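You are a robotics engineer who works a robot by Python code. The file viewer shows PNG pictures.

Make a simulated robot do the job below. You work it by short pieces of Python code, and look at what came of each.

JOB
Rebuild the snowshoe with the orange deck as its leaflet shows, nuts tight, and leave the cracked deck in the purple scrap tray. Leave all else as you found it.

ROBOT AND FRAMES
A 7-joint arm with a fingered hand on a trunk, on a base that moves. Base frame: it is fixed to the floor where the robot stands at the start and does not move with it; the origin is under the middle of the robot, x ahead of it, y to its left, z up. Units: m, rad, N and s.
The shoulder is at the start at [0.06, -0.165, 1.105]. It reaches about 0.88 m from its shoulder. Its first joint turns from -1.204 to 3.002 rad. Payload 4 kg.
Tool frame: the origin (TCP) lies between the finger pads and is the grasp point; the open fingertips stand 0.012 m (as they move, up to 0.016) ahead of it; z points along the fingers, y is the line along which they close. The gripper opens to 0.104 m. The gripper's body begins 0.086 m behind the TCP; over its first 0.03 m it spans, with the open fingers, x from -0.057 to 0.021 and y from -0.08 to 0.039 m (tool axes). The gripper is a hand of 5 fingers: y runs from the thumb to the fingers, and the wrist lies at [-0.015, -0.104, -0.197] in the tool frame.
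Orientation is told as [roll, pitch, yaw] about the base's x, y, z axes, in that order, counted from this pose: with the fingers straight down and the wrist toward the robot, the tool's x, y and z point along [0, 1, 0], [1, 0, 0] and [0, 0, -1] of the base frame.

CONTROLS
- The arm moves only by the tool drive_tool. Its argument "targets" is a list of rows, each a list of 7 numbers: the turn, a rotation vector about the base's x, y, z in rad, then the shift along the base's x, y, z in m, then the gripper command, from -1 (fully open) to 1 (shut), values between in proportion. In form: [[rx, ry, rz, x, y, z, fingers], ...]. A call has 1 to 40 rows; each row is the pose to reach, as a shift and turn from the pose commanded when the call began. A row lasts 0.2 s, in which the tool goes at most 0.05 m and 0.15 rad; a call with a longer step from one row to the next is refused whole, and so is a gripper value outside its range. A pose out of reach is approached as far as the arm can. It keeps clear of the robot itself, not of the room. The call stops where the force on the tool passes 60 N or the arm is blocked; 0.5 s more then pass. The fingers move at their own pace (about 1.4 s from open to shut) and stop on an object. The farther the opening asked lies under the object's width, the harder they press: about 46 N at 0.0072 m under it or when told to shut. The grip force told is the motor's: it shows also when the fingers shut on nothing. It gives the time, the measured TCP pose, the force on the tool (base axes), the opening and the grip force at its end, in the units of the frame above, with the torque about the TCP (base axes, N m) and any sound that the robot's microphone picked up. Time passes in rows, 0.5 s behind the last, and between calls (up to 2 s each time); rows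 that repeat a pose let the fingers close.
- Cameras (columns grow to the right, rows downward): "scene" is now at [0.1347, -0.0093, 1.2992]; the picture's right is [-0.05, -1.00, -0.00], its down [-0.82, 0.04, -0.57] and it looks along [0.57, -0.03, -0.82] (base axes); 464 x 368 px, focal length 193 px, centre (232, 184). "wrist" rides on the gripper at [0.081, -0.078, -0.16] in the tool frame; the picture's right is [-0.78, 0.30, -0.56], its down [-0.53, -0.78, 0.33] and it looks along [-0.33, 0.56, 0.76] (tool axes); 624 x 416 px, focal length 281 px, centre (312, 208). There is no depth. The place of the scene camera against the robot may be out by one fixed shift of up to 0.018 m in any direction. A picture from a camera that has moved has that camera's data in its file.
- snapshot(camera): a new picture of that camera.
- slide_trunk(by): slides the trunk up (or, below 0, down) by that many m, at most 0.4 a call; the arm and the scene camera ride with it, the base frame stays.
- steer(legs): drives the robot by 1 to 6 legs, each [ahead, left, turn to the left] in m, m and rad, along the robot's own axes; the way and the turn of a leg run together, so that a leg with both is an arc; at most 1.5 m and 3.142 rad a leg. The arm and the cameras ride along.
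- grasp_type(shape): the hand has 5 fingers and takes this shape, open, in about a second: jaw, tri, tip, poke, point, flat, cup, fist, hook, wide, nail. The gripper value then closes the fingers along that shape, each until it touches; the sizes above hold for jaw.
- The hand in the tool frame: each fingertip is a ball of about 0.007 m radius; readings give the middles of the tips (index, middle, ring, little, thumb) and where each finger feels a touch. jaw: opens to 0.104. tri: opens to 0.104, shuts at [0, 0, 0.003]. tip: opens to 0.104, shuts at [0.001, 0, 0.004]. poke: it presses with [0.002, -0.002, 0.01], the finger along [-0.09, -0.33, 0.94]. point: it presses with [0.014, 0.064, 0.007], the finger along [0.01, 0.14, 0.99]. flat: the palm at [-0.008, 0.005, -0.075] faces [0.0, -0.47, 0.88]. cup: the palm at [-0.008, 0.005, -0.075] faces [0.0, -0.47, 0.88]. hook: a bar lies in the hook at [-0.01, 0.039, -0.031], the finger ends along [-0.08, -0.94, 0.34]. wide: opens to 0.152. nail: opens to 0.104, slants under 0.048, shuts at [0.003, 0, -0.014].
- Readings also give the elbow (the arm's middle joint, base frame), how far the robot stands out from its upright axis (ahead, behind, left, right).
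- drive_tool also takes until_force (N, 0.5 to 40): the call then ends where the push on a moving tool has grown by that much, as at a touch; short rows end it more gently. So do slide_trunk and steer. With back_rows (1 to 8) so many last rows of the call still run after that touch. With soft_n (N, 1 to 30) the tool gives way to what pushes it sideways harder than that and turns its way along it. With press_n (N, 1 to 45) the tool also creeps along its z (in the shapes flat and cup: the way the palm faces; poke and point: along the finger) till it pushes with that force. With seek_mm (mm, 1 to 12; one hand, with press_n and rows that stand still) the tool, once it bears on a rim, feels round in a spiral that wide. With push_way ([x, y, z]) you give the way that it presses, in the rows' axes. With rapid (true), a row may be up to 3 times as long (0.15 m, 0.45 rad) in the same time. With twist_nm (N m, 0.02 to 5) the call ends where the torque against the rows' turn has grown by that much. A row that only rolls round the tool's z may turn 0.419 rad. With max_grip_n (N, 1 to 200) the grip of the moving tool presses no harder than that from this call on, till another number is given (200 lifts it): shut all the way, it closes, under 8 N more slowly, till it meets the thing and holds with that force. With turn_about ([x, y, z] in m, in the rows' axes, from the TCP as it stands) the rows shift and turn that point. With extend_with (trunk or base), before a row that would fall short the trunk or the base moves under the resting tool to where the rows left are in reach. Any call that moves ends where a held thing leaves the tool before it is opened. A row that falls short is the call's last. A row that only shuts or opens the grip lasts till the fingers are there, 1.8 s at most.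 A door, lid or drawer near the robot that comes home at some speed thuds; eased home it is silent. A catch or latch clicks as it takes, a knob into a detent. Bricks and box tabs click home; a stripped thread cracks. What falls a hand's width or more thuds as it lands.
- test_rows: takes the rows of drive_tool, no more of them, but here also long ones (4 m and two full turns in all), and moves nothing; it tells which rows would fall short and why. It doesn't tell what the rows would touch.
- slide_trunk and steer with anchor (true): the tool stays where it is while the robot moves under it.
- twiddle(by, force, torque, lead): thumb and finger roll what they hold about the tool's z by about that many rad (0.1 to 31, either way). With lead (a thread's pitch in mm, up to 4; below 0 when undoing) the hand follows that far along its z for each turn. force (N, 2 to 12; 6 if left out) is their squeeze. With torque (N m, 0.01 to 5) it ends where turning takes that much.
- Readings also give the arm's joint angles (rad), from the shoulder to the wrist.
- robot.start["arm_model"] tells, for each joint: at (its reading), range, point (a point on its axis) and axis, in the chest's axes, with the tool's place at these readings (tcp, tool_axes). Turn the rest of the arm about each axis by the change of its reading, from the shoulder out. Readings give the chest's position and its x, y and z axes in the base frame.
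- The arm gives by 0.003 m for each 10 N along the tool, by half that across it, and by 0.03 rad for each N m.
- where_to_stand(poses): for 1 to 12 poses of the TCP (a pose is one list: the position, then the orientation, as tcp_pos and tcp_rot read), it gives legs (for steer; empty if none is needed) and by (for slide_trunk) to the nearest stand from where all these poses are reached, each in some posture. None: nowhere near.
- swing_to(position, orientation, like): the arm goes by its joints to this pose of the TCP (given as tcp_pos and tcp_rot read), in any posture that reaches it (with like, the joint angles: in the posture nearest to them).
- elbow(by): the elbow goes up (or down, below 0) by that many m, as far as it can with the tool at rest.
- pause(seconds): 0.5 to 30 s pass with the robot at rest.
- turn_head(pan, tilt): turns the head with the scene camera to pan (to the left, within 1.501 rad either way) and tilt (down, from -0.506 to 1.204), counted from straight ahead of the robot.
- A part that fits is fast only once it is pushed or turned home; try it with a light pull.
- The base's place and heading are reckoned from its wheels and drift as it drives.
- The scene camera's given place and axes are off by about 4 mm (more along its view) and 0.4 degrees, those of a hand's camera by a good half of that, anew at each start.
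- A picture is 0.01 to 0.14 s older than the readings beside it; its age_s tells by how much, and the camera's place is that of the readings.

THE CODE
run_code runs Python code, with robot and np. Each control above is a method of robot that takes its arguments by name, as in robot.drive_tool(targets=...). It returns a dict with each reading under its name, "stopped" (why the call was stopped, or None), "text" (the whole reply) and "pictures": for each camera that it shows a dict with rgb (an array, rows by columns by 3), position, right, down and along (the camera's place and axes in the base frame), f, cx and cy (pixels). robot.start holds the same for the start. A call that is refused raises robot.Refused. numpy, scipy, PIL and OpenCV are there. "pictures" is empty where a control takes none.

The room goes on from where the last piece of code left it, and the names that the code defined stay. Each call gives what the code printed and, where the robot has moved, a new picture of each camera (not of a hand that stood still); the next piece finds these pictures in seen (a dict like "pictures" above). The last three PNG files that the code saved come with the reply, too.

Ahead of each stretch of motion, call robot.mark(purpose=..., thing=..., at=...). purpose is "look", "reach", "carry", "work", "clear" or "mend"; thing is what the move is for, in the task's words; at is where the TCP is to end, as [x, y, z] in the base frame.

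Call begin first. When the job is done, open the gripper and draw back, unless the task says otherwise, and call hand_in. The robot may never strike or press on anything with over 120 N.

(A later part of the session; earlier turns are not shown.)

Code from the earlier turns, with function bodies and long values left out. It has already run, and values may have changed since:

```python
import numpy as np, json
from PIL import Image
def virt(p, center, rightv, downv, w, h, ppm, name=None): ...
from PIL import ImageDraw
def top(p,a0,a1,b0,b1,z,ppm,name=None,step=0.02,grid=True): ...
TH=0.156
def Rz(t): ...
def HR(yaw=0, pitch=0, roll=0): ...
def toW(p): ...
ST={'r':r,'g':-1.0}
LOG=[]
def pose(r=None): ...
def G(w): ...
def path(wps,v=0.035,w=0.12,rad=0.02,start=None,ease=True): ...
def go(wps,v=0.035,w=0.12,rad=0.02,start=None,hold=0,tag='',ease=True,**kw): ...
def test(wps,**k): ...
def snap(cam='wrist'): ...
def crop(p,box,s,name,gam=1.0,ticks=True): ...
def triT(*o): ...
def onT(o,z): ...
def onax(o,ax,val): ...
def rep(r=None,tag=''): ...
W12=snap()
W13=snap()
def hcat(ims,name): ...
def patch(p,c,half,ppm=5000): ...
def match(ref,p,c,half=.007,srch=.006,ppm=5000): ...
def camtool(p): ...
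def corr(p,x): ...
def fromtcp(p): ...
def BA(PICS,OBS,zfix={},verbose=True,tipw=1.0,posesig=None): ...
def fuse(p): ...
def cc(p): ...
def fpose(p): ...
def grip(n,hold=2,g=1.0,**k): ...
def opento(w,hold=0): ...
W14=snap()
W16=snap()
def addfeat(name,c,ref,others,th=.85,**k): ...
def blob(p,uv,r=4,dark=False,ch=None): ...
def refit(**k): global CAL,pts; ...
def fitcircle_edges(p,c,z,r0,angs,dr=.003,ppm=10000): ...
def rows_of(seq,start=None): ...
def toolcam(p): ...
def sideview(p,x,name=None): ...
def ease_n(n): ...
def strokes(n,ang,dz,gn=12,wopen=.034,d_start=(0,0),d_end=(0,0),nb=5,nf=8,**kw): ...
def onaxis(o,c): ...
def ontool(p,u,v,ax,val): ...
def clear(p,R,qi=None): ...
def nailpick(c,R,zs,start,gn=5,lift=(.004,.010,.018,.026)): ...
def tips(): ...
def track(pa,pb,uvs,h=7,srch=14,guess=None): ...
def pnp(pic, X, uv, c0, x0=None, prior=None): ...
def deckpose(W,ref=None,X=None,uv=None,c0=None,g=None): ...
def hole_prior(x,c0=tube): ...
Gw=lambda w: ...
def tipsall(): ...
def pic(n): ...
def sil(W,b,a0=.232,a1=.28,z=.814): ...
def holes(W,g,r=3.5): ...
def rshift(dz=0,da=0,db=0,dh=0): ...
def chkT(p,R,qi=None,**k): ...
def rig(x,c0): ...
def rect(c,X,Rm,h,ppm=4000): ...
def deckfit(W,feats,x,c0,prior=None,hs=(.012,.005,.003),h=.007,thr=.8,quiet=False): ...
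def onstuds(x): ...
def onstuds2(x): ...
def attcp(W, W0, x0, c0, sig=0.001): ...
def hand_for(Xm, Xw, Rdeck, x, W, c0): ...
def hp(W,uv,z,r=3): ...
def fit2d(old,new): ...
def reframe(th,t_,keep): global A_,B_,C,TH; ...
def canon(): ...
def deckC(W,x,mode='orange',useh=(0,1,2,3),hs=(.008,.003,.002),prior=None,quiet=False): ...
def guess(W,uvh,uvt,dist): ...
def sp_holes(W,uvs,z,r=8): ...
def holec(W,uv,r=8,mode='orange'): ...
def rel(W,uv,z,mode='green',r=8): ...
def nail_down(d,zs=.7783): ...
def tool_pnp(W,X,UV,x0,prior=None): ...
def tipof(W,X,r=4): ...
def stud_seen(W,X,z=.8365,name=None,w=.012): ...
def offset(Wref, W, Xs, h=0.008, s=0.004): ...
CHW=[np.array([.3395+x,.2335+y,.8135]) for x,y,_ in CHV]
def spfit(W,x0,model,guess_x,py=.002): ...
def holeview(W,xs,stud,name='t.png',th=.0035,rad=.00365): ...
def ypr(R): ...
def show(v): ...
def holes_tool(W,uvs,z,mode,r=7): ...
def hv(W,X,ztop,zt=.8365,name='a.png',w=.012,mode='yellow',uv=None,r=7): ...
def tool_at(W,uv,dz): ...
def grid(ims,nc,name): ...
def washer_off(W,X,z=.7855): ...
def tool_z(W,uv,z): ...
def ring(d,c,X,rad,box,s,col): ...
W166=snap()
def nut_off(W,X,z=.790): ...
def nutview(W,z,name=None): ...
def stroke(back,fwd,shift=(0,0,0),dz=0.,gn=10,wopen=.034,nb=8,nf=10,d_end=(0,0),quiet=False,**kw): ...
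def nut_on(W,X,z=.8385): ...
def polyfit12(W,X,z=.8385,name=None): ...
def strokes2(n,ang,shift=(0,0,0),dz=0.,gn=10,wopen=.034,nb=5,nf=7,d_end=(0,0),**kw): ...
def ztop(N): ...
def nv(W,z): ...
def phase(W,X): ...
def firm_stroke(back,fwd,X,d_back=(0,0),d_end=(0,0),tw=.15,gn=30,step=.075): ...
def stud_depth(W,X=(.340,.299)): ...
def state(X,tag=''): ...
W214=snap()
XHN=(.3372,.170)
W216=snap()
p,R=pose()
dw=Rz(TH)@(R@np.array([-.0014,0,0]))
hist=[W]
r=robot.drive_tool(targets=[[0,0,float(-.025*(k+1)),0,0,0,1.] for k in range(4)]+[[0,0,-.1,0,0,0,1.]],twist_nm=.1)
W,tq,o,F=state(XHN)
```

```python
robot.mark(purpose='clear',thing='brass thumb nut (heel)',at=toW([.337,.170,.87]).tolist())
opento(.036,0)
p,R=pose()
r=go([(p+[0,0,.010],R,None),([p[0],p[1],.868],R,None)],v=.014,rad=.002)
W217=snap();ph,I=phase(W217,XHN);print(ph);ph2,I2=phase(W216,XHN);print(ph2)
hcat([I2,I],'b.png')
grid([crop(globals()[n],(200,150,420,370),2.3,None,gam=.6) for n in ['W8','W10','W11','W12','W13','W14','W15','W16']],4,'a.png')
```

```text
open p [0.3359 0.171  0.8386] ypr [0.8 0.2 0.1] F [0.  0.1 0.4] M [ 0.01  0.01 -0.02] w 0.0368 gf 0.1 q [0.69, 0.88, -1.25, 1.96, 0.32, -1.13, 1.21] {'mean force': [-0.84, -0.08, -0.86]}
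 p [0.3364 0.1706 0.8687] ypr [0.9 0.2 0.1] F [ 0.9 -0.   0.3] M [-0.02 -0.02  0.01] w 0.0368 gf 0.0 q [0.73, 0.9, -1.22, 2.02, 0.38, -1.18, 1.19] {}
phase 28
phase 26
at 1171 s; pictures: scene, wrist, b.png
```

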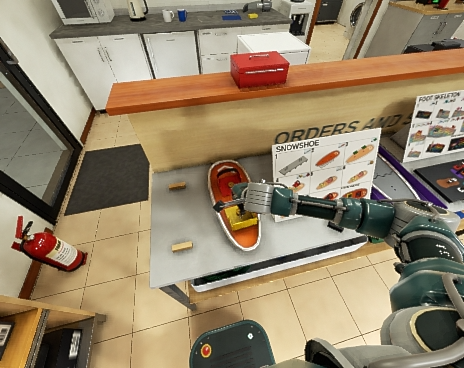

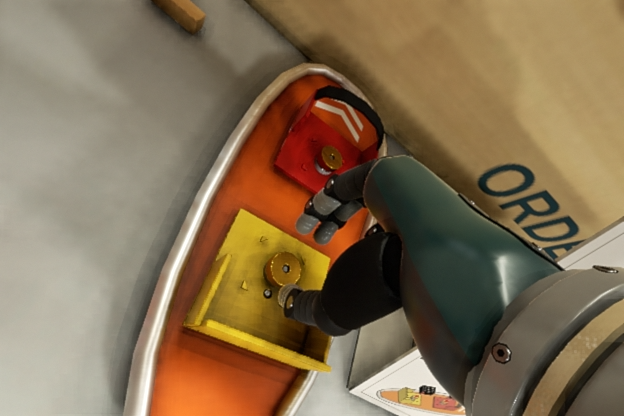

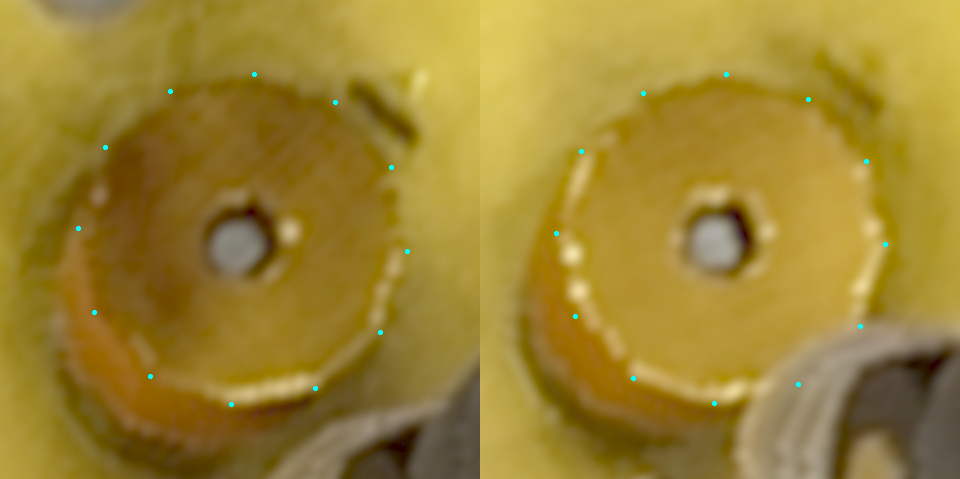

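```python
grid([crop(globals()[n],(190,150,410,370),2.1,None,gam=.55) for n in ['W8','W10','W11','W12','W13','W14','W15','W16']],4,'a.png')
hcat([top(cc(W),.64,.86,-.02,.12,.801,3800,None,step=.01) for W in (W12,W16)],'b.png')
for cam,pc in LOG:
    r=pc.get('r') if isinstance(pc,dict) else None
    if r and 30<r['time_s']<70: print(r['time_s'],cam,r['tcp_pos'],r['ft_force'],r['width'],r.get('sound'),r['stopped'])
```

```text
35.2 wrist [0.6256, -0.2086, 0.9797] [-0.1, 0.6, -0.8] 0.102 None None
37.0 wrist [0.7064, -0.1435, 0.9123] [-0.5, 0.1, 0.2] 0.0742 None None
37.0 scene [0.7064, -0.1435, 0.9123] [-0.5, 0.1, 0.2] 0.0742 None None
39.4 wrist [0.7022, -0.1279, 0.8354] [-1.5, 0.2, 7.2] 0.055 None None
40.9 wrist [0.7054, -0.1268, 0.8358] [-1.5, 0.7, 3.3] 0.0456 None None
42.4 wrist [0.7052, -0.1276, 0.8467] [0.4, 0.4, -1.0] 0.0407 None None
49.4 wrist [1.1733, -0.1848, 0.7936] [0.2, 0.4, 1.7] 0.0404 None stopped in row 10: the force on the tool changed by as much as was asked; the commanded pose now lies on the row's line, as far along as the tool got
49.4 scene [1.1733, -0.1848, 0.7936] [0.2, 0.4, 1.7] 0.0404 None stopped in row 10: the force on the tool changed by as much as was asked; the commanded pose now lies on the row's line, as far along as the tool got
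57.1 wrist [0.6899, -0.0194, 0.897] [0.7, 0.3, 1.1] 0.0662 None None
61.3 wrist [0.6909, -0.014, 0.8357] [1.4, -0.3, 0.8] 0.0428 None None
62.8 wrist [0.6902, -0.0149, 0.8475] [-0.2, 0.6, -0.2] 0.0415 None None
69.4 wrist [1.0857, -0.1967, 0.7937] [-0.5, 0.0, 0.5] 0.0409 None stopped in row 8: the force on the tool changed by as much as was asked; the commanded pose now lies on the row's line, as far along as the tool got
at 1171 s; pictures: a.png, b.png
```

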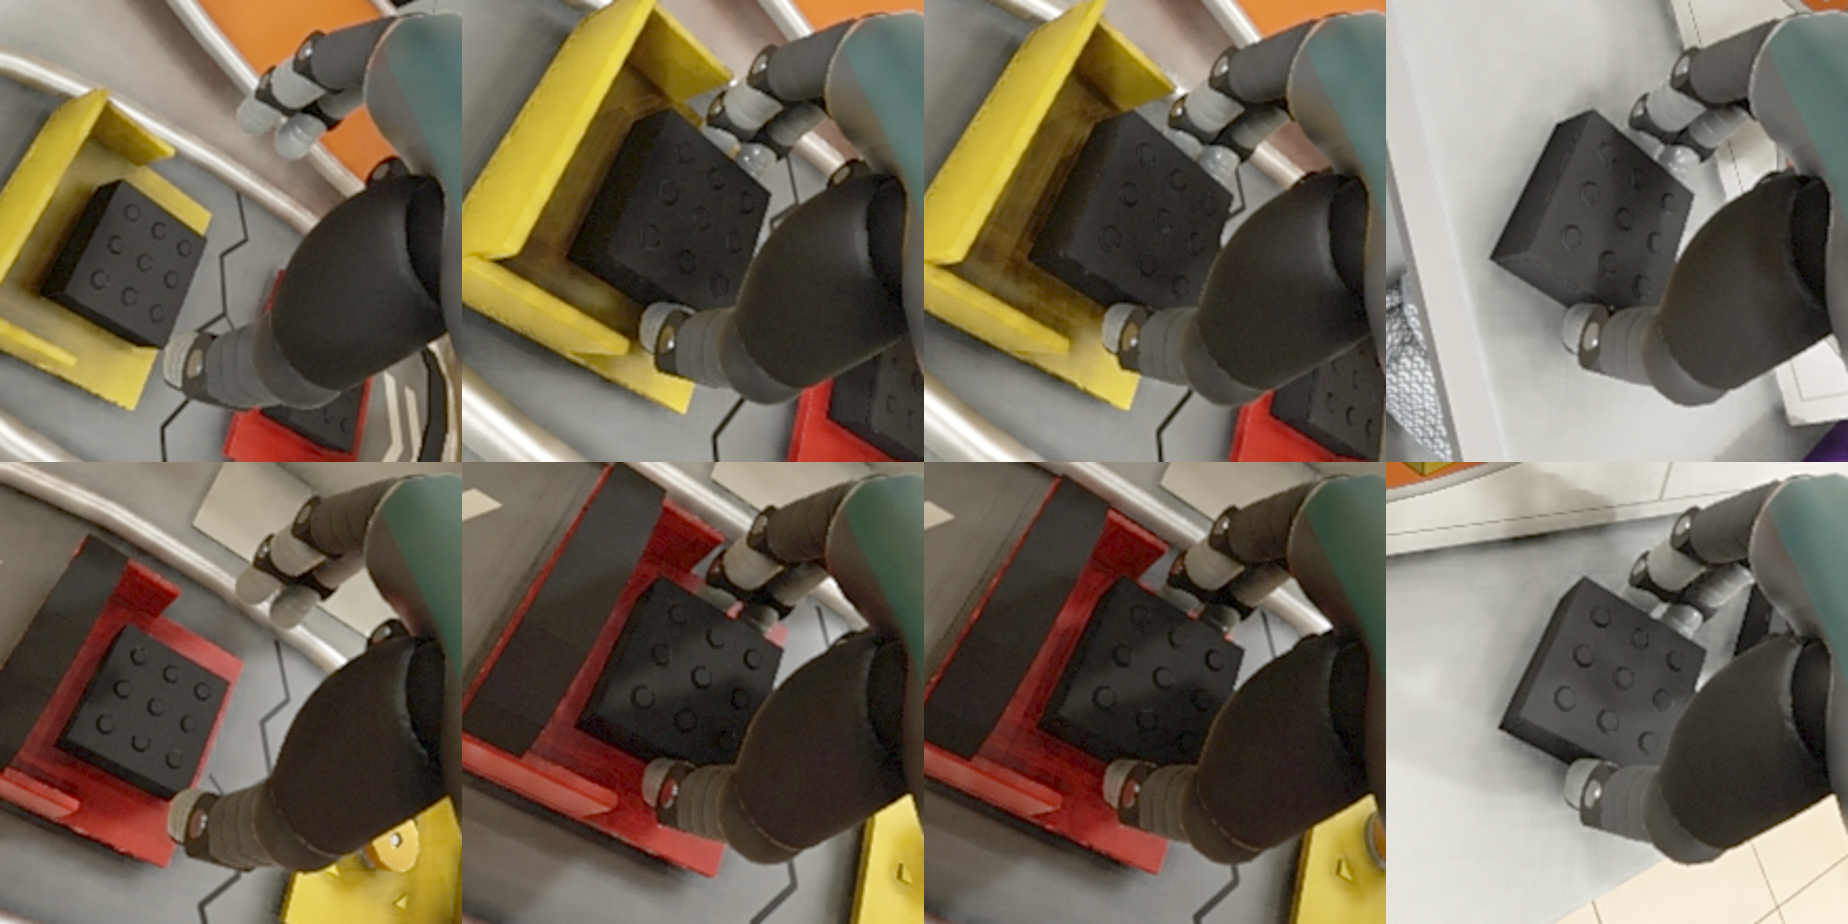

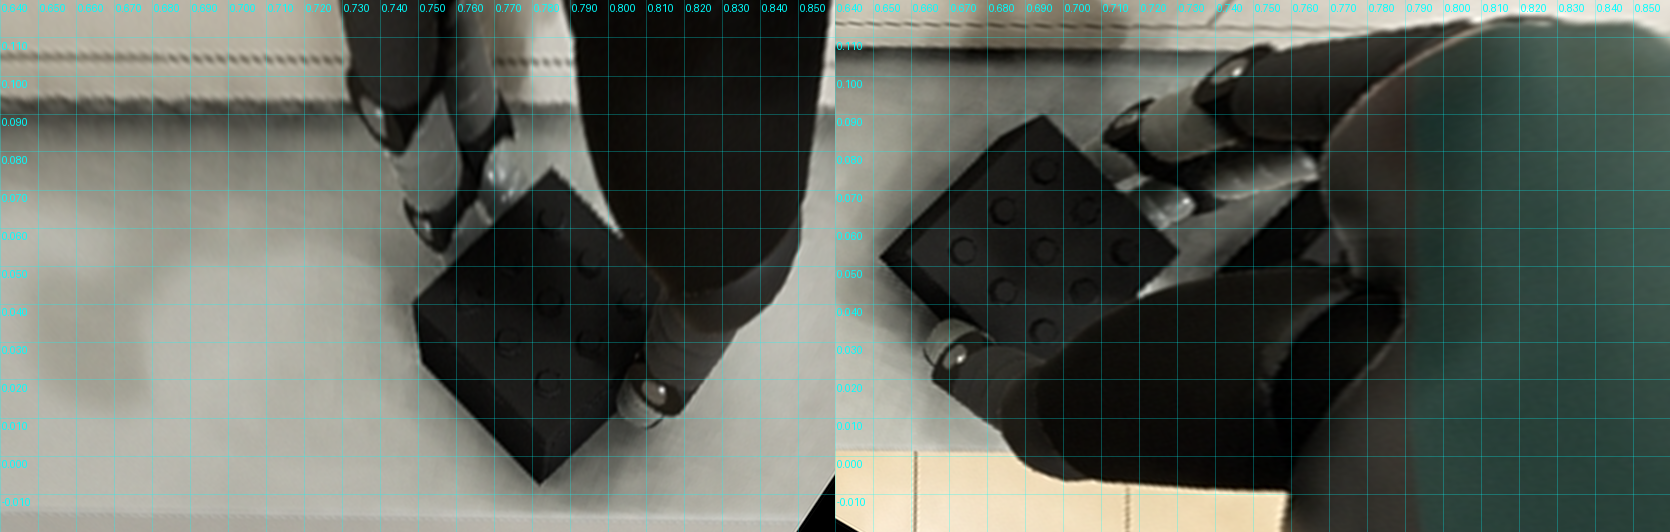

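```python
p,R=pose()
RP=HR(-44.6,0,5)
robot.mark(purpose='reach',thing='black pad (toe)',at=toW([.7009,.0497,.7937]).tolist())
wps=[([.345,.165,.892],HR(0),None),([.43,.075,.897],HR(-12,0,1),G(.045)),([.66,.05,.875],HR(-40,0,4),G(.068)),([.7005,.0497,.845],RP,G(.068))]
q=np.array(ST['r']['joint angles'])
for s in path(wps,v=.036,w=.13)[::2]:
    c=clear(s[0],s[1],q);q=np.array(c['q']);print(s[0].round(3),ypr(s[1]),c)
r=go(wps,v=.036,w=.13)
r=go([([.7005,.0497,.828],RP,None)],v=.006,start=ST['cmd'],hold=1);tipsall()
W218=snap()
def gam(im,g=.55): return Image.fromarray(((np.asarray(im)/255.)**g*255).astype('uint8'))
hcat([gam(top(cc(W),.645,.755,0,.11,.801,7000,None,step=.01)) for W in (W16,W218)],'a.png')
```

```text
[0.341 0.167 0.881] [0.4 0.1 0.1] {'err': 0.0, 'leaf': 0.12, 'slab': 0.261, 'q': [0.74, 0.93, -1.21, 2.05, 0.4, -1.2, 1.18], 'm': 0.47}
[0.383 0.124 0.894] [-5.4  0.   0.5] {'err': 0.0, 'leaf': 0.139, 'slab': 0.295, 'q': [0.67, 1.09, -1.19, 2.2, 0.38, -1.22, 1.32], 'm': 0.31}
[0.431 0.079 0.896] [-11.9   0.    1. ] {'err': 0.0, 'leaf': 0.168, 'slab': 0.338, 'q': [0.58, 1.29, -1.2, 2.32, 0.31, -1.17, 1.48], 'm': 0.2}
[0.496 0.068 0.891] [-20.    0.2   1.9] {'err': 0.0, 'leaf': 0.171, 'slab': 0.341, 'q': [0.54, 1.45, -1.21, 2.28, 0.3, -1.04, 1.63], 'm': 0.23}
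[0.563 0.061 0.884] [-28.2   0.2   2.7] {'err': 0.0, 'leaf': 0.166, 'slab': 0.338, 'q': [0.51, 1.57, -1.24, 2.2, 0.3, -0.91, 1.75], 'm': 0.32}
[0.629 0.053 0.878] [-36.3   0.1   3.6] {'err': 0.0, 'leaf': 0.157, 'slab': 0.335, 'q': [0.5, 1.65, -1.27, 2.08, 0.32, -0.78, 1.85], 'm': 0.43}
[0.689 0.05  0.853] [-43.3   0.    4.7] {'err': 0.0, 'leaf': 0.139, 'slab': 0.335, 'q': [0.48, 1.64, -1.3, 1.91, 0.32, -0.67, 1.94], 'm': 0.6}
 p [0.7035 0.0514 0.8437] ypr [-44.7  -0.2   5. ] F [ 0.6  0.4 -0.6] M [-0.03  0.    0.03] w 0.0684 gf 0.0 q [0.4, 1.63, -1.24, 1.87, 0.32, -0.65, 1.96] {}
 p [0.7011 0.0509 0.8276] ypr [-44.7  -0.2   4.9] F [0.5 0.6 0.2] M [-0.01  0.02  0.01] w 0.0684 gf 0.1 q [0.39, 1.59, -1.25, 1.84, 0.27, -0.66, 2.0] {}
   tool [[0.009, 0.0406, 0.0044], [-0.0084, 0.0401, 0.0051], [-0.025, -0.0069, -0.0552], [0.0001, -0.0421, 0.0032]]
   table [[0.723, 0.0863, 0.8238], [0.7349, 0.0738, 0.8216], [0.7174, 0.0253, 0.8805], [0.6712, 0.0212, 0.8246]]
at 1175 s; pictures: scene, wrist, a.png
```

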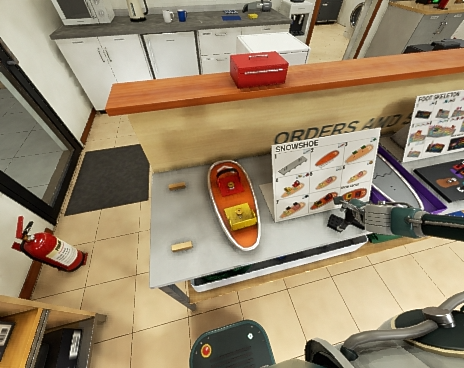

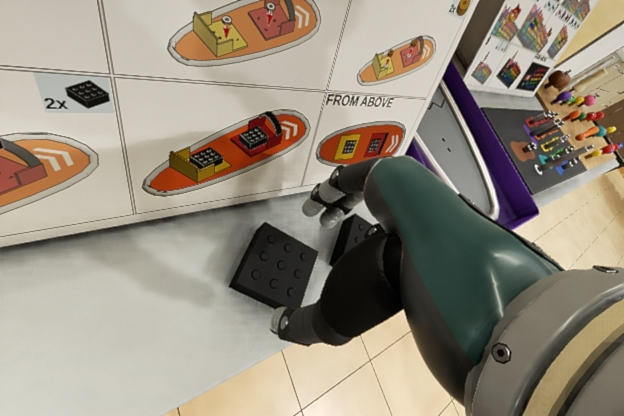

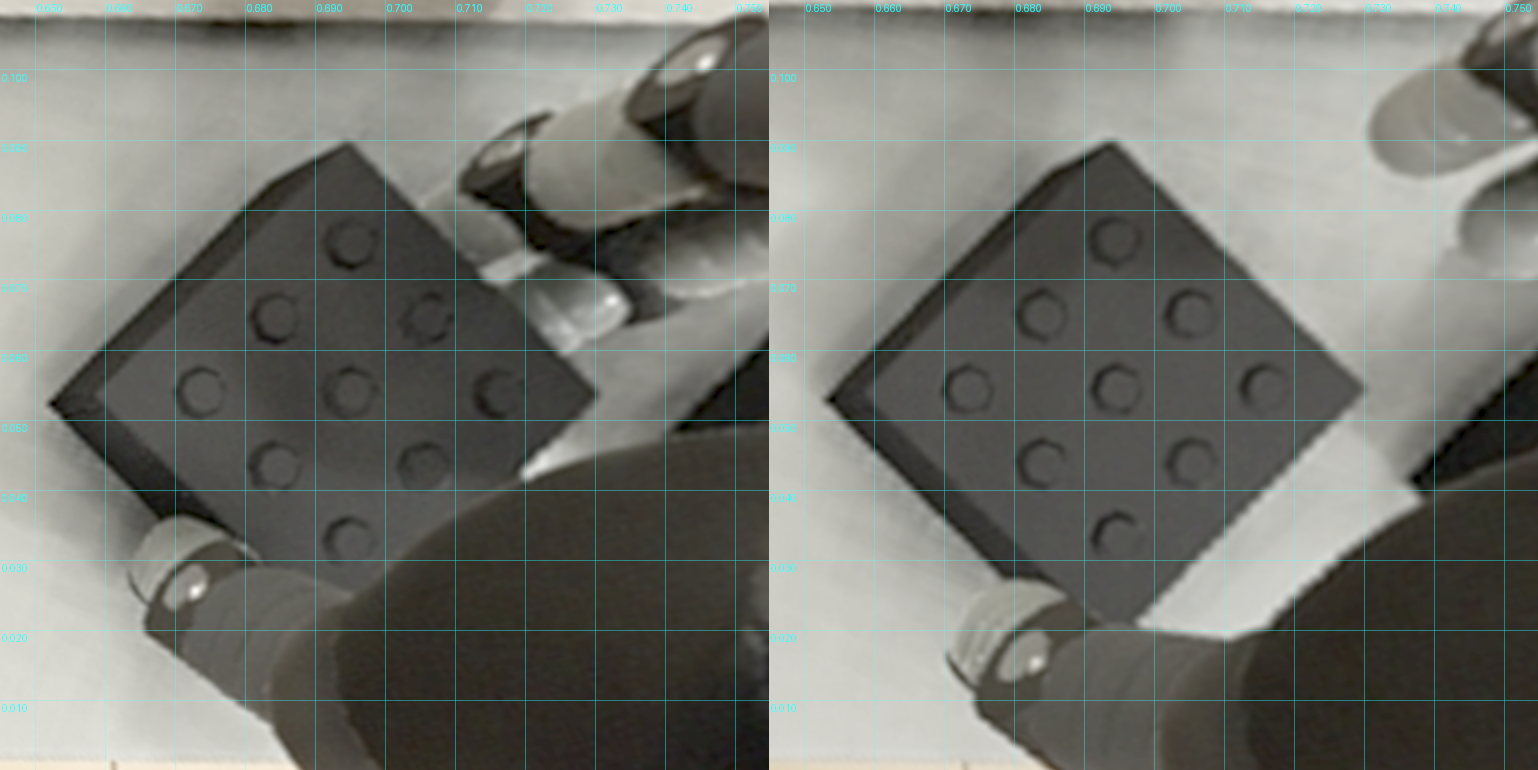

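```python
p,R=pose();pf=fpose(W218)[0]
t=np.array([.6995,.0497])+(p-pf)[:2]
r=go([([*t,.815],RP,None),([*t,.7945],RP,None)],v=.007,rad=.002,until_force=3)
if pose()[0][2]<.797:
    grip(25,hold=3);tipsall()
    W219=snap();p,R=pose()
    robot.mark(purpose='carry',thing='black pad (toe)',at=toW([.340,.293,.836]).tolist())
    r=go([(p+[0,0,.012],R,None),(p+[-.002,-.002,.035],R,None)],v=.014,rad=.002)
    W220=snap()
    def padview(W,dz,rot=0):
        p,R=fpose(W);yw=np.radians(ypr(R)[0]);ex=Rz(TH+yw)@np.array([1.,0,0]);ey=Rz(TH+yw)@np.array([0,1.,0])
        im=gam(virt(cc(W),toW(p+[0,0,dz]),ex,-ey,.09,.09,8000));d=ImageDraw.Draw(im,'RGBA')
        for k in range(40,720,80): d.line([(k,0),(k,720)],fill=(0,255,255,60));d.line([(0,k),(720,k)],fill=(0,255,255,60))
        return im
    hcat([padview(W219,.801-fpose(W219)[0][2]),padview(W220,.801-fpose(W219)[0][2])],'a.png')
```

```text
p [0.7002 0.0507 0.7943] ypr [-44.7  -0.1   4.9] F [-0.4 -0.2 -0.1] M [ 0.01 -0.02 -0.04] w 0.0684 gf 0.0 q [0.36, 1.52, -1.26, 1.76, 0.19, -0.64, 2.05] {}
grip p [0.7002 0.0509 0.7945] ypr [-44.7  -0.1   4.9] F [ 0.  -1.1  0.3] M [0.03 0.02 0.02] w 0.0409 gf 25.2 q [0.36, 1.52, -1.26, 1.76, 0.19, -0.64, 2.05] {'mean force': [0.02, -0.07, -0.09], 'touch': [[0.0083, 0.0256, 0.004], [-0.0094, 0.025, 0.0035], None, None, [-0.0003, -0.0267, 0.0022]]}
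   tool [[0.0082, 0.0291, 0.004], [-0.0091, 0.0288, 0.0039], [-0.0254, -0.0062, -0.0626], [0.0003, -0.0319, 0.0032]]
   table [[0.7146, 0.0776, 0.7912], [0.7267, 0.0652, 0.7898], [0.7177, 0.025, 0.8547], [0.6773, 0.0286, 0.7914]]
 p [0.6964 0.0455 0.8304] ypr [-44.7  -0.1   4.9] F [ 0.6 -1.  -0.3] M [-0.01 -0.04  0.04] w 0.0408 gf 25.3 q [0.38, 1.6, -1.24, 1.86, 0.26, -0.67, 2.02] {'touch': [[0.0082, 0.0252, 0.0039], [-0.009, 0.0245, 0.0037], None, None, [-0.0009, -0.0274, 0.0031]]}
at 1181 s; pictures: scene, wrist, a.png
```

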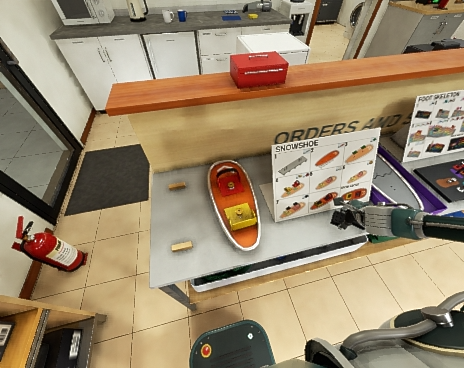

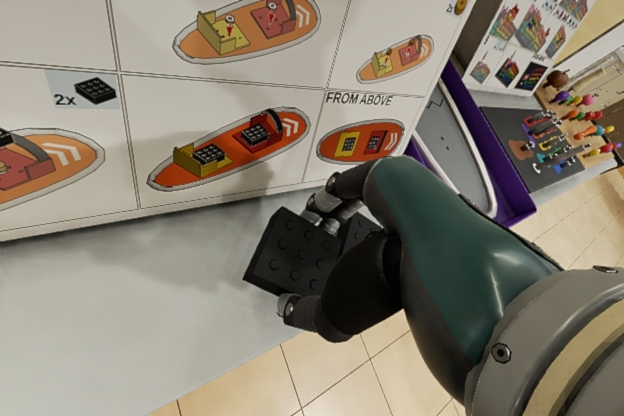

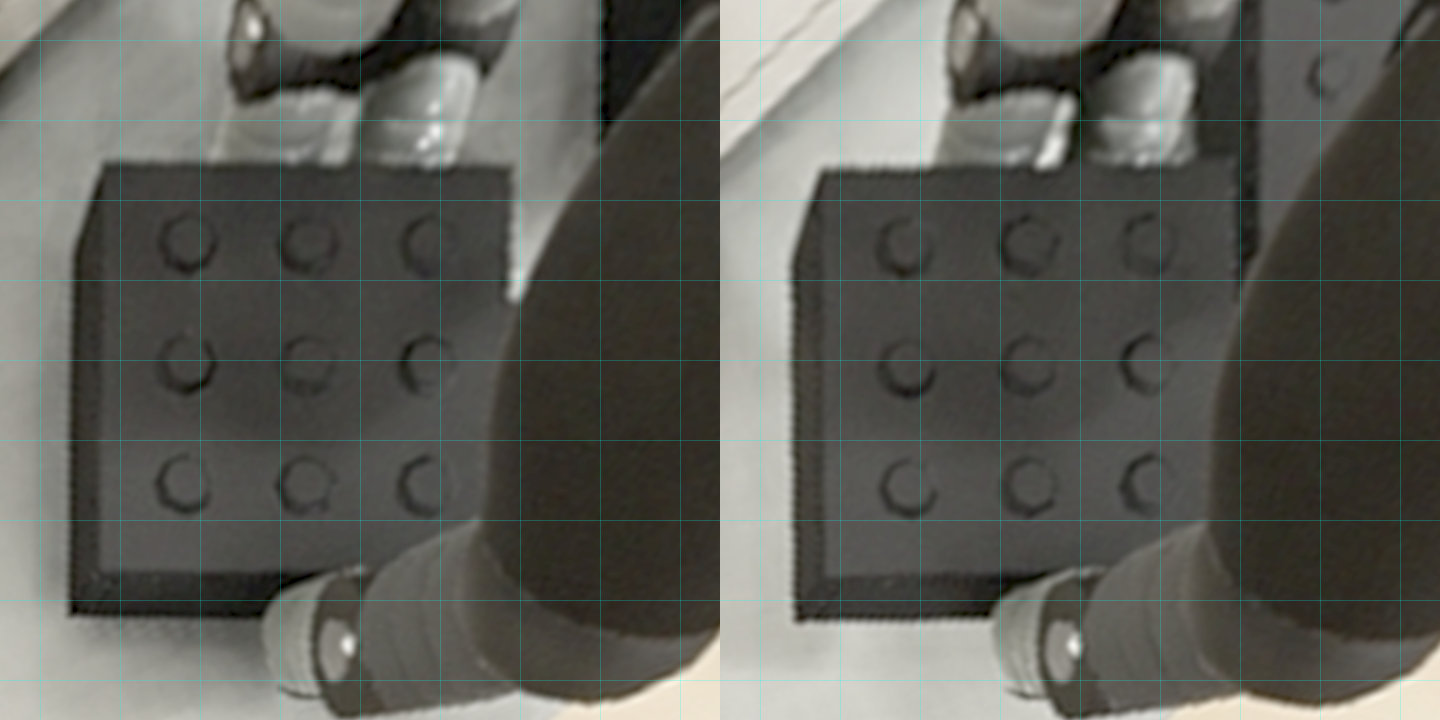

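```python
hcat([gam(top(cc(W),.28,.40,.25,.37,.8215,7000,None,step=.01),.7) for W in (W214,W166)],'a.png')
hcat([gam(top(cc(W),.28,.40,.25,.37,.8215,7000,None,step=.01),.7) for W in (W217,W13)],'b.png')
```

```text
at 1181 s; pictures: a.png, b.png
```

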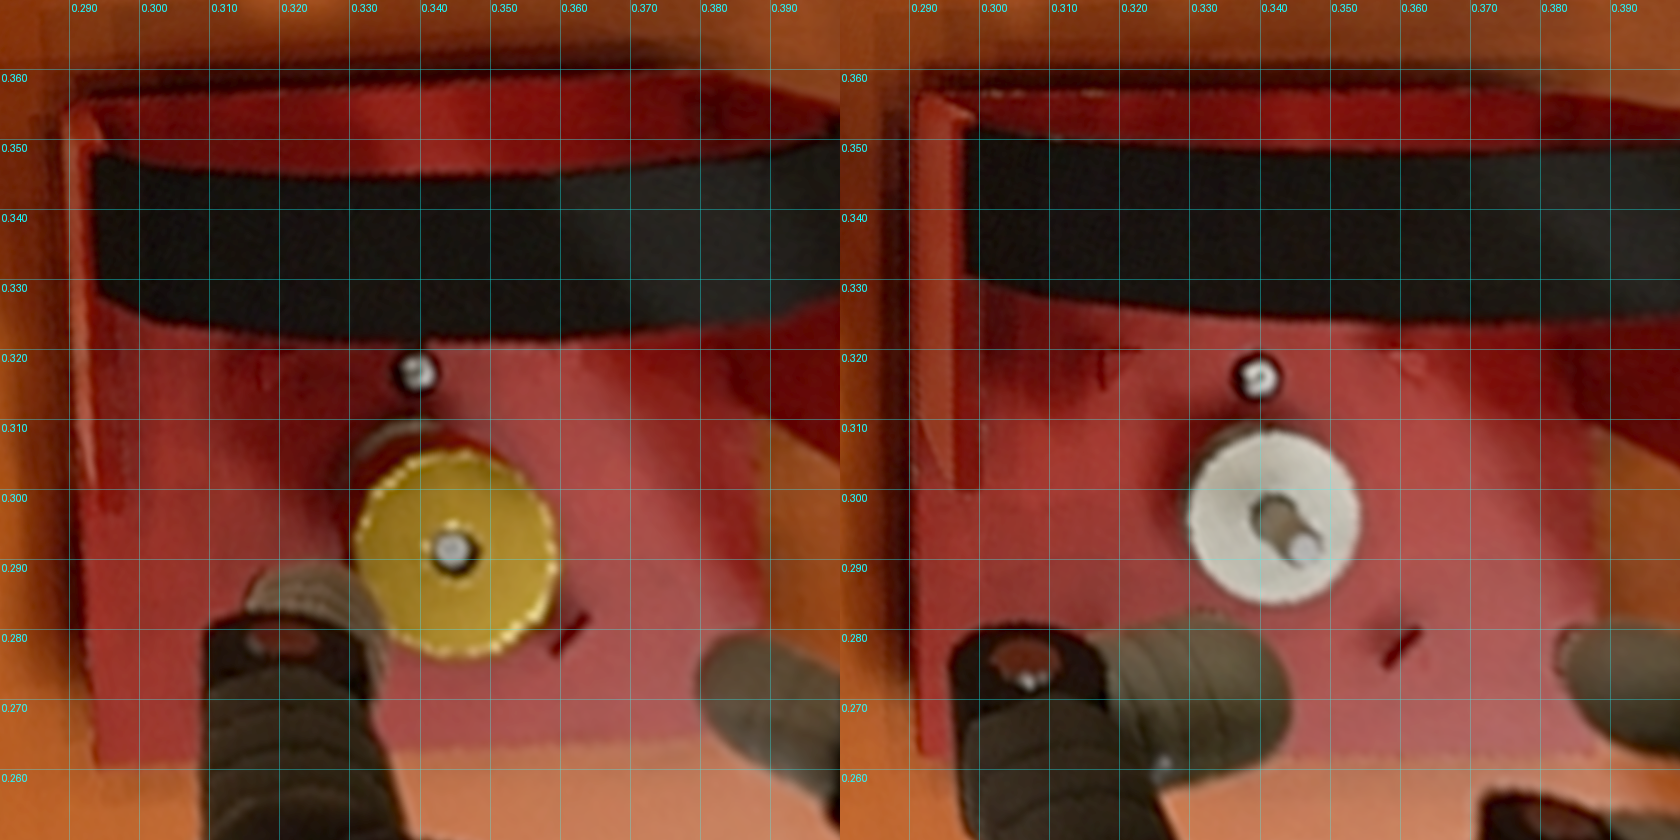

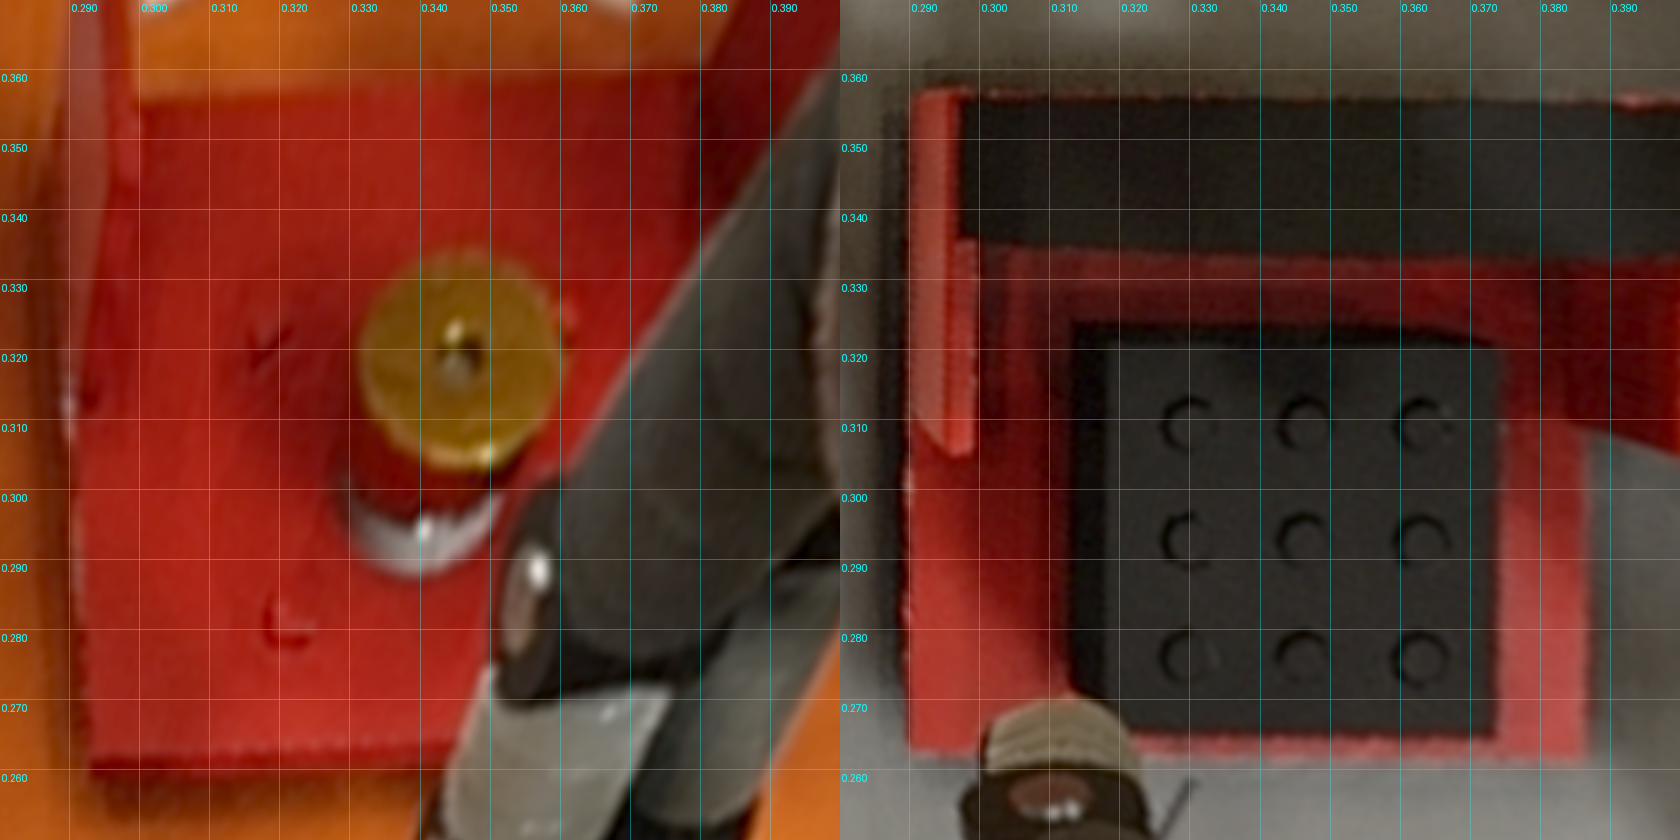

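```python
p,R=fpose(W220);yw=np.radians(ypr(R)[0]);dz=.801-fpose(W219)[0][2]
PC=R.T@(Rz(yw)@np.array([-.0064,-.0009,dz]));print(PC)   # pad's top centre in the tool
RT=HR(-88.2,0,4.9)
tgt=np.array([.3405,.2989,.843])-RT@PC;print(tgt)
wps=[([.65,.042,.885],HR(-45,0,4.9),None),([.42,.06,.902],HR(-45,0,4.9),None),([.355,.16,.902],HR(-58,0,4.9),None),([.342,.255,.885],HR(-82,0,4.9),None),([tgt[0],tgt[1],.872],RT,None)]
q=np.array(ST['r']['joint angles'])
for s in path(wps,v=.035,w=.12)[::2]:
    c=clear(s[0],s[1],q);q=np.array(c['q']);print(s[0].round(3),ypr(s[1]),c)
test(wps+[(tgt,RT,None)],v=.035,w=.12)
```

```text
[ 0.00691123 -0.0009024  -0.00566448]
[0.34160305 0.29252937 0.83676589]
[0.688 0.045 0.841] [-44.8  -0.1   4.9] {'err': 0.0, 'leaf': 0.135, 'slab': 0.341, 'q': [0.38, 1.62, -1.24, 1.89, 0.27, -0.68, 2.01], 'm': 0.62}
[0.642 0.043 0.884] [-45.    0.    4.9] {'err': 0.0, 'leaf': 0.159, 'slab': 0.33, 'q': [0.41, 1.68, -1.19, 2.1, 0.34, -0.84, 1.99], 'm': 0.42}
[0.578 0.048 0.89 ] [-45.    0.    4.9] {'err': 0.0, 'leaf': 0.158, 'slab': 0.324, 'q': [0.44, 1.58, -1.16, 2.23, 0.33, -1.08, 2.0], 'm': 0.28}
[0.512 0.053 0.895] [-45.    0.    4.9] {'err': 0.0, 'leaf': 0.166, 'slab': 0.318, 'q': [0.48, 1.41, -1.15, 2.32, 0.32, -1.33, 2.0], 'm': 0.19}
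[0.447 0.058 0.9  ] [-45.    0.    4.9] {'err': 0.0, 'leaf': 0.186, 'slab': 0.312, 'q': [0.53, 1.2, -1.16, 2.36, 0.29, -1.59, 2.0], 'm': 0.15}
[0.399 0.092 0.902] [-49.2   0.    4.9] {'err': 0.0, 'leaf': 0.177, 'slab': 0.27, 'q': [0.62, 0.96, -1.16, 2.27, 0.31, -1.79, 2.0], 'm': 0.21}
[0.364 0.147 0.902] [-56.3   0.    4.9] {'err': 0.0, 'leaf': 0.161, 'slab': 0.204, 'q': [0.72, 0.74, -1.14, 2.05, 0.33, -1.91, 2.02], 'm': 0.1}
[0.35  0.199 0.895] [-67.8   0.    4.9] {'err': 0.0, 'leaf': 0.147, 'slab': 0.14, 'q': [0.85, 0.59, -1.2, 1.79, 0.41, -1.95, 2.16], 'm': 0.06}
[0.343 0.25  0.885] [-80.7   0.    4.9] {'err': 0.0, 'leaf': 0.144, 'slab': 0.094, 'q': [0.93, 0.44, -1.2, 1.47, 0.45, -1.95, 2.25], 'm': 0.06}
[0.342 0.293 0.872] [-88.2   0.    4.9] {'err': 0.0, 'leaf': 0.141, 'slab': 0.087, 'q': [0.98, 0.3, -1.18, 1.16, 0.44, -1.88, 2.26], 'm': 0.12}
every row is in reach
fingertips at the last pose, as now bent (base frame): [[0.728, 0.002, 0.833], [0.731, -0.014, 0.831], [0.701, -0.042, 0.898], [0.703, -0.055, 0.902], [0.67, -0.018, 0.833]]
at 1181 s; pictures: scene, wrist
```

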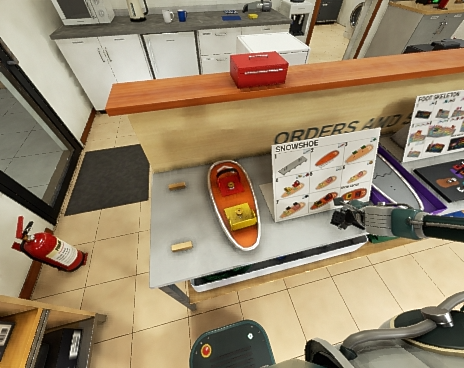

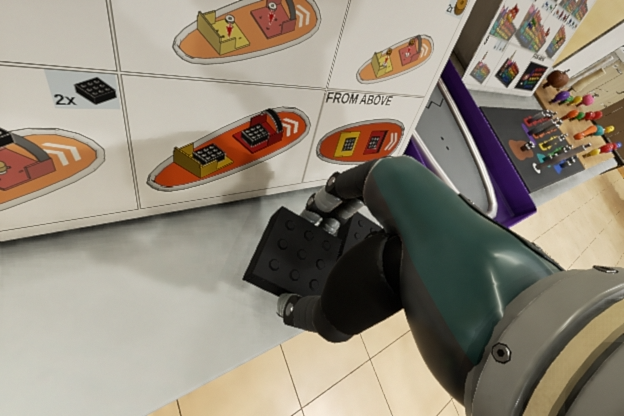

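```python
r=go(wps,v=.035,w=.12)
r=go([([tgt[0],tgt[1],.847],RT,None)],v=.006,start=ST['cmd'],until_force=3)
W221=snap()
XRB=list(CHW)+[np.array(x) for x in [(.2938,.2603,.8215),(.291,.355,.8215)]]
D=offset(W214,W221,XRB,h=.007)
p,R=fpose(W221);print('pad',p+R@PC)
hcat([padview(W221,dz),gam(top(cc(W221),.28,.40,.25,.37,.8215,6000,None,step=.01),.7)],'a.png')
```

```text
p [0.3432 0.2945 0.8714] ypr [-88.3   0.2   4.6] F [-0.  -0.7 -0.2] M [-0.02  0.03  0.02] w 0.0402 gf 25.2 q [0.92, 0.27, -1.05, 1.18, 0.31, -1.92, 2.19] {'touch': [[0.0095, 0.0253, 0.0045], [-0.008, 0.0246, 0.0045], None, None, [0.0006, -0.0263, 0.0029]]}
 p [0.3437 0.2948 0.8456] ypr [-88.1   0.1   4.9] F [ 0.  -0.4  0.6] M [ 0.03 -0.    0.  ] w 0.0402 gf 24.9 q [0.9, 0.25, -1.06, 1.12, 0.29, -1.86, 2.2] {'touch': [[0.0091, 0.0253, 0.0042], [-0.0085, 0.0248, 0.0034], None, None, [0.0002, -0.0268, 0.0029]]}
offsets mm [[-1.1, 0.2], [-1.2, 0.4], [-1.2, 0.5], [-1.1, 0.1], [-1.4, 0.2], [-1.4, 0.5], [-0.4, 0.7]]
pad [0.34157618 0.30086122 0.85159281]
at 1187 s; pictures: scene, wrist, a.png
```

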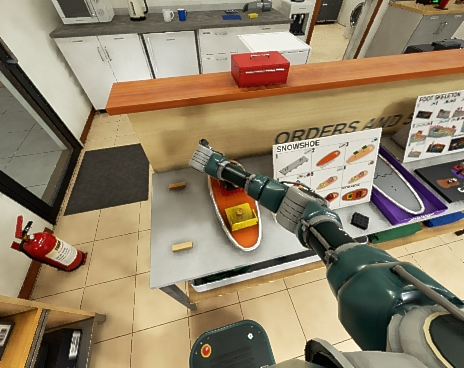

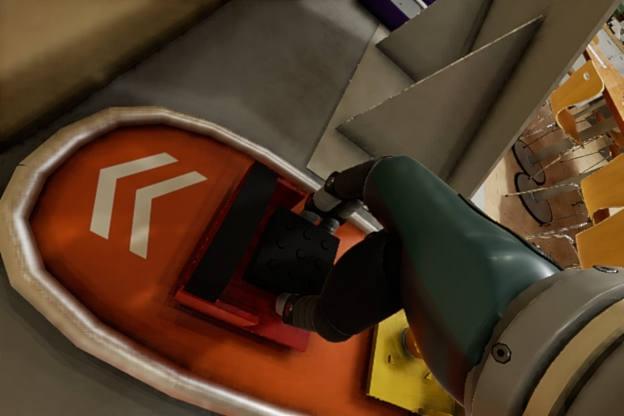

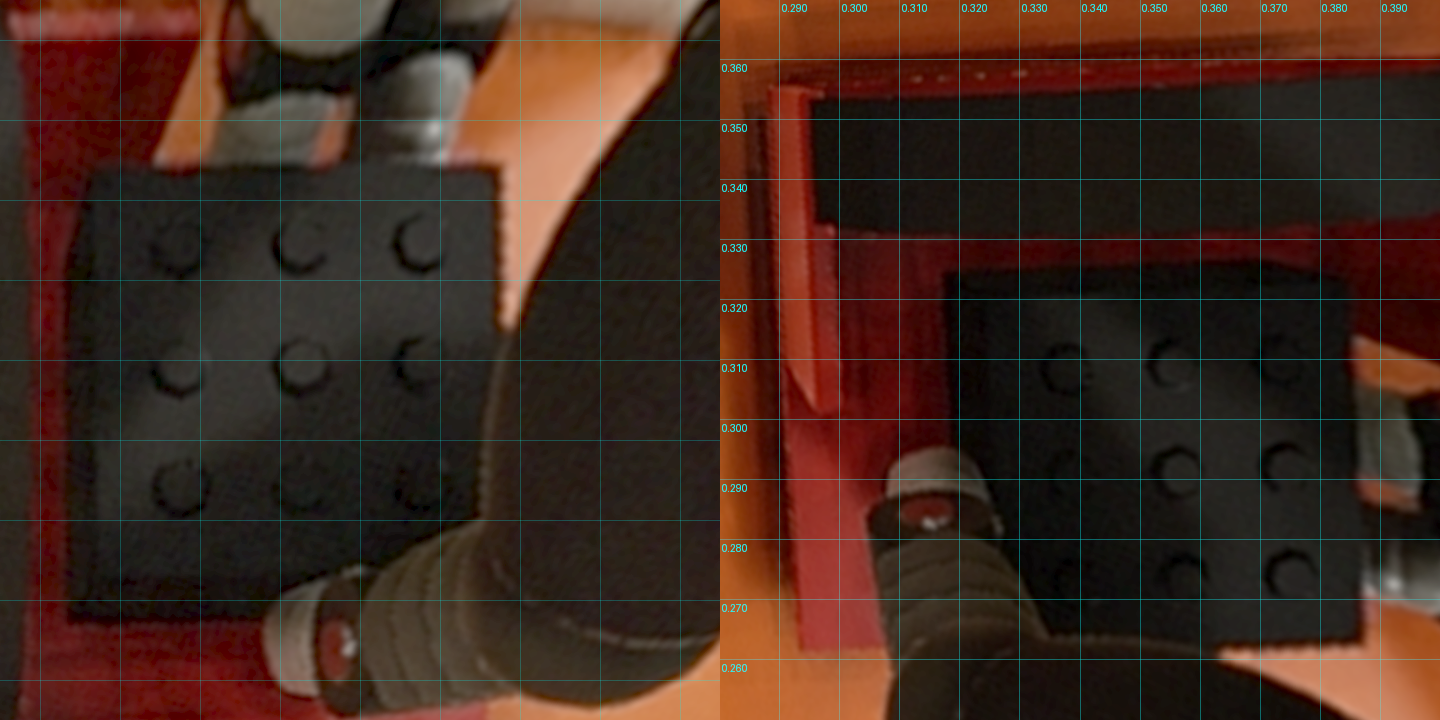

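```python
p,R=pose();d=np.array([-.0017,-.002])
r=go([([p[0]+d[0],p[1]+d[1],.8435],R,None),([p[0]+d[0],p[1]+d[1],.8345],R,None)],v=.0015,rad=.0005,until_force=4)
W222=snap()
D=offset(W214,W222,XRB,h=.007)
p,R=fpose(W222);print('pad',p+R@PC)
hcat([padview(W222,dz),gam(top(cc(W222),.28,.40,.25,.37,.8215,6000,None,step=.01),.7)],'a.png')
```

```text
p [0.3408 0.2932 0.8405] ypr [-88.1   0.1   4.8] F [ 1.5 -0.   0.7] M [-0.04 -0.   -0.01] w 0.0403 gf 24.5 q [0.89, 0.24, -1.06, 1.1, 0.28, -1.85, 2.2] {'stopped': "stopped in row 9: the force on the tool changed by as much as was asked; the commanded pose now lies on the row's line, as far along as the tool got", 'touch': [[0.0089, 0.0251, 0.0035], [-0.0076, 0.0246, 0.0049], None, None, [0.0007, -0.0267, 0.0026]]}
offsets mm [[-1.1, -0.4], [-1.0, -0.2], [-1.0, -0.2], [-1.2, -0.5], [-1.1, -0.2], [-1.0, -0.1], [-0.5, -0.1]]
pad [0.33913852 0.2987811  0.84664591]
at 1189 s; pictures: scene, wrist, a.png
```

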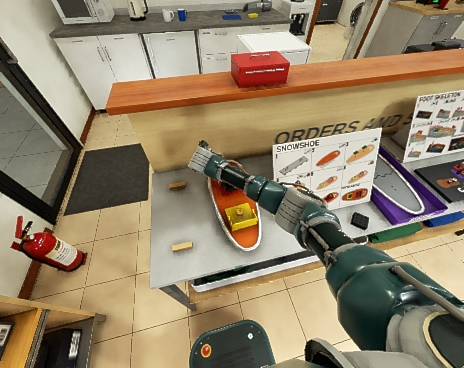

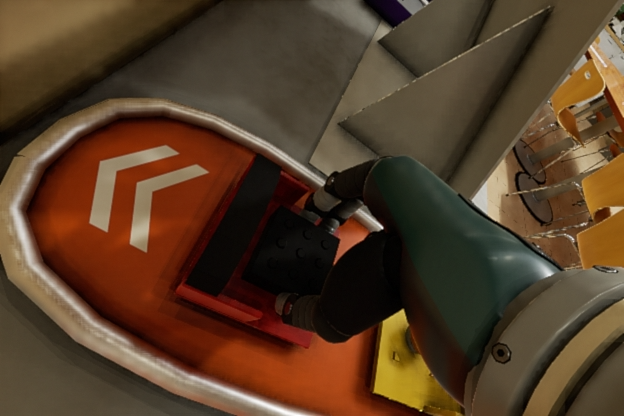

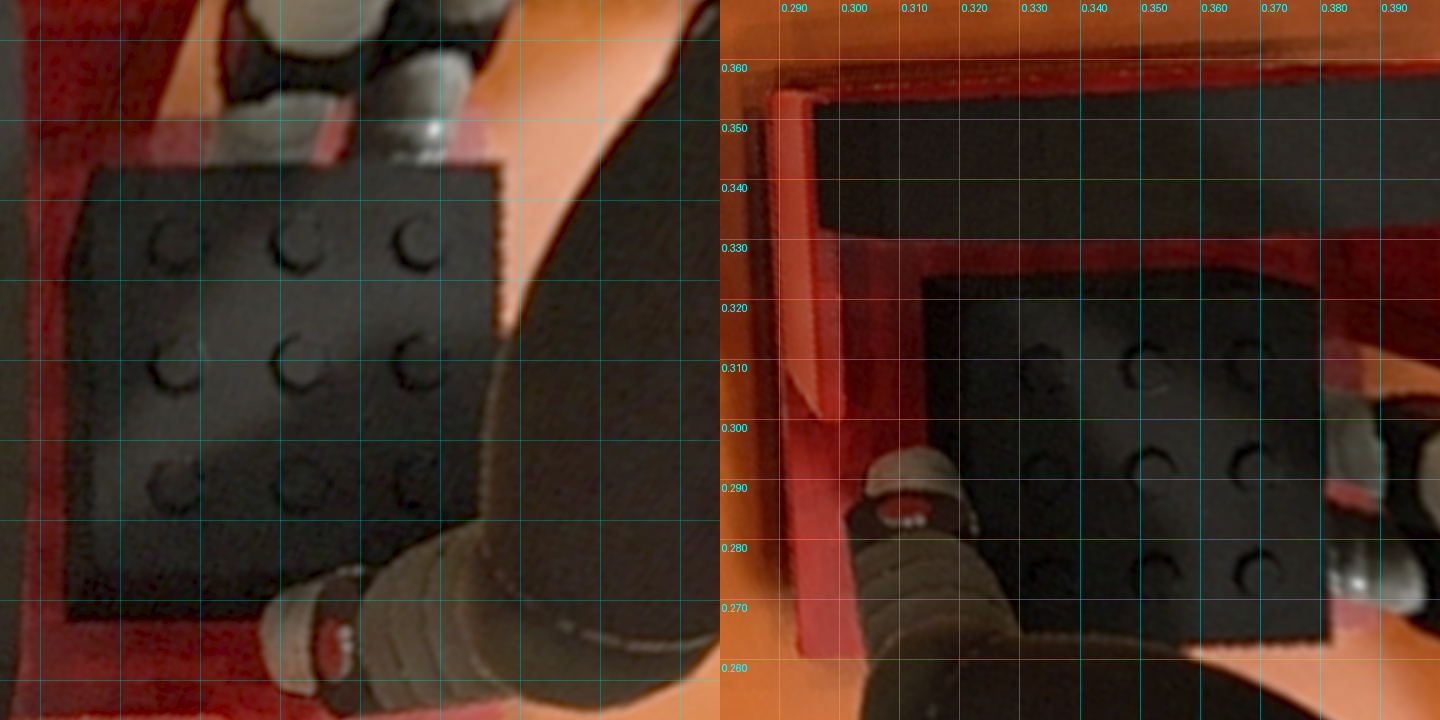

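```python
robot.mark(purpose='work',thing='black pad (toe)',at=toW([.341,.293,.836]).tolist())
dw=Rz(TH)@np.array([.0006,-.0005,0])
rows=[[0,0,0,float(dw[0]),float(dw[1]),0,1.]]*8
r=robot.drive_tool(targets=rows,press_n=10,push_way=[0,0,-1]);ST['r']=r;rep()
W223=snap()
D=offset(W214,W223,XRB,h=.007)
p,R=fpose(W223);print('pad',p+R@PC)
hcat([gam(top(cc(W),.28,.40,.25,.37,.8215,6000,None,step=.01),.6) for W in (W14,W223)],'a.png');padview(W223,dz).save('b.png')
```

```text
p [0.3427 0.2923 0.8399] ypr [-88.   0.   5.] F [ 1.  -0.7 10.1] M [-0.05  0.08  0.03] w 0.0409 gf 25.0 q [0.88, 0.24, -1.05, 1.1, 0.28, -1.84, 2.2] {'mean force': [0.8, -0.12, 9.58], 'touch': [[0.0097, 0.0256, 0.0042], [-0.008, 0.0247, 0.0023], None, None, [0.0015, -0.0268, 0.0025]]}
offsets mm [[0.2, 0.0], [0.2, 0.1], [0.4, 0.1], [0.1, -0.1], [0.1, 0.1], [0.4, 0.2], [0.9, 0.1]]
pad [0.34059668 0.29919675 0.84562575]
at 1191 s; pictures: scene, wrist, a.png, b.png
```

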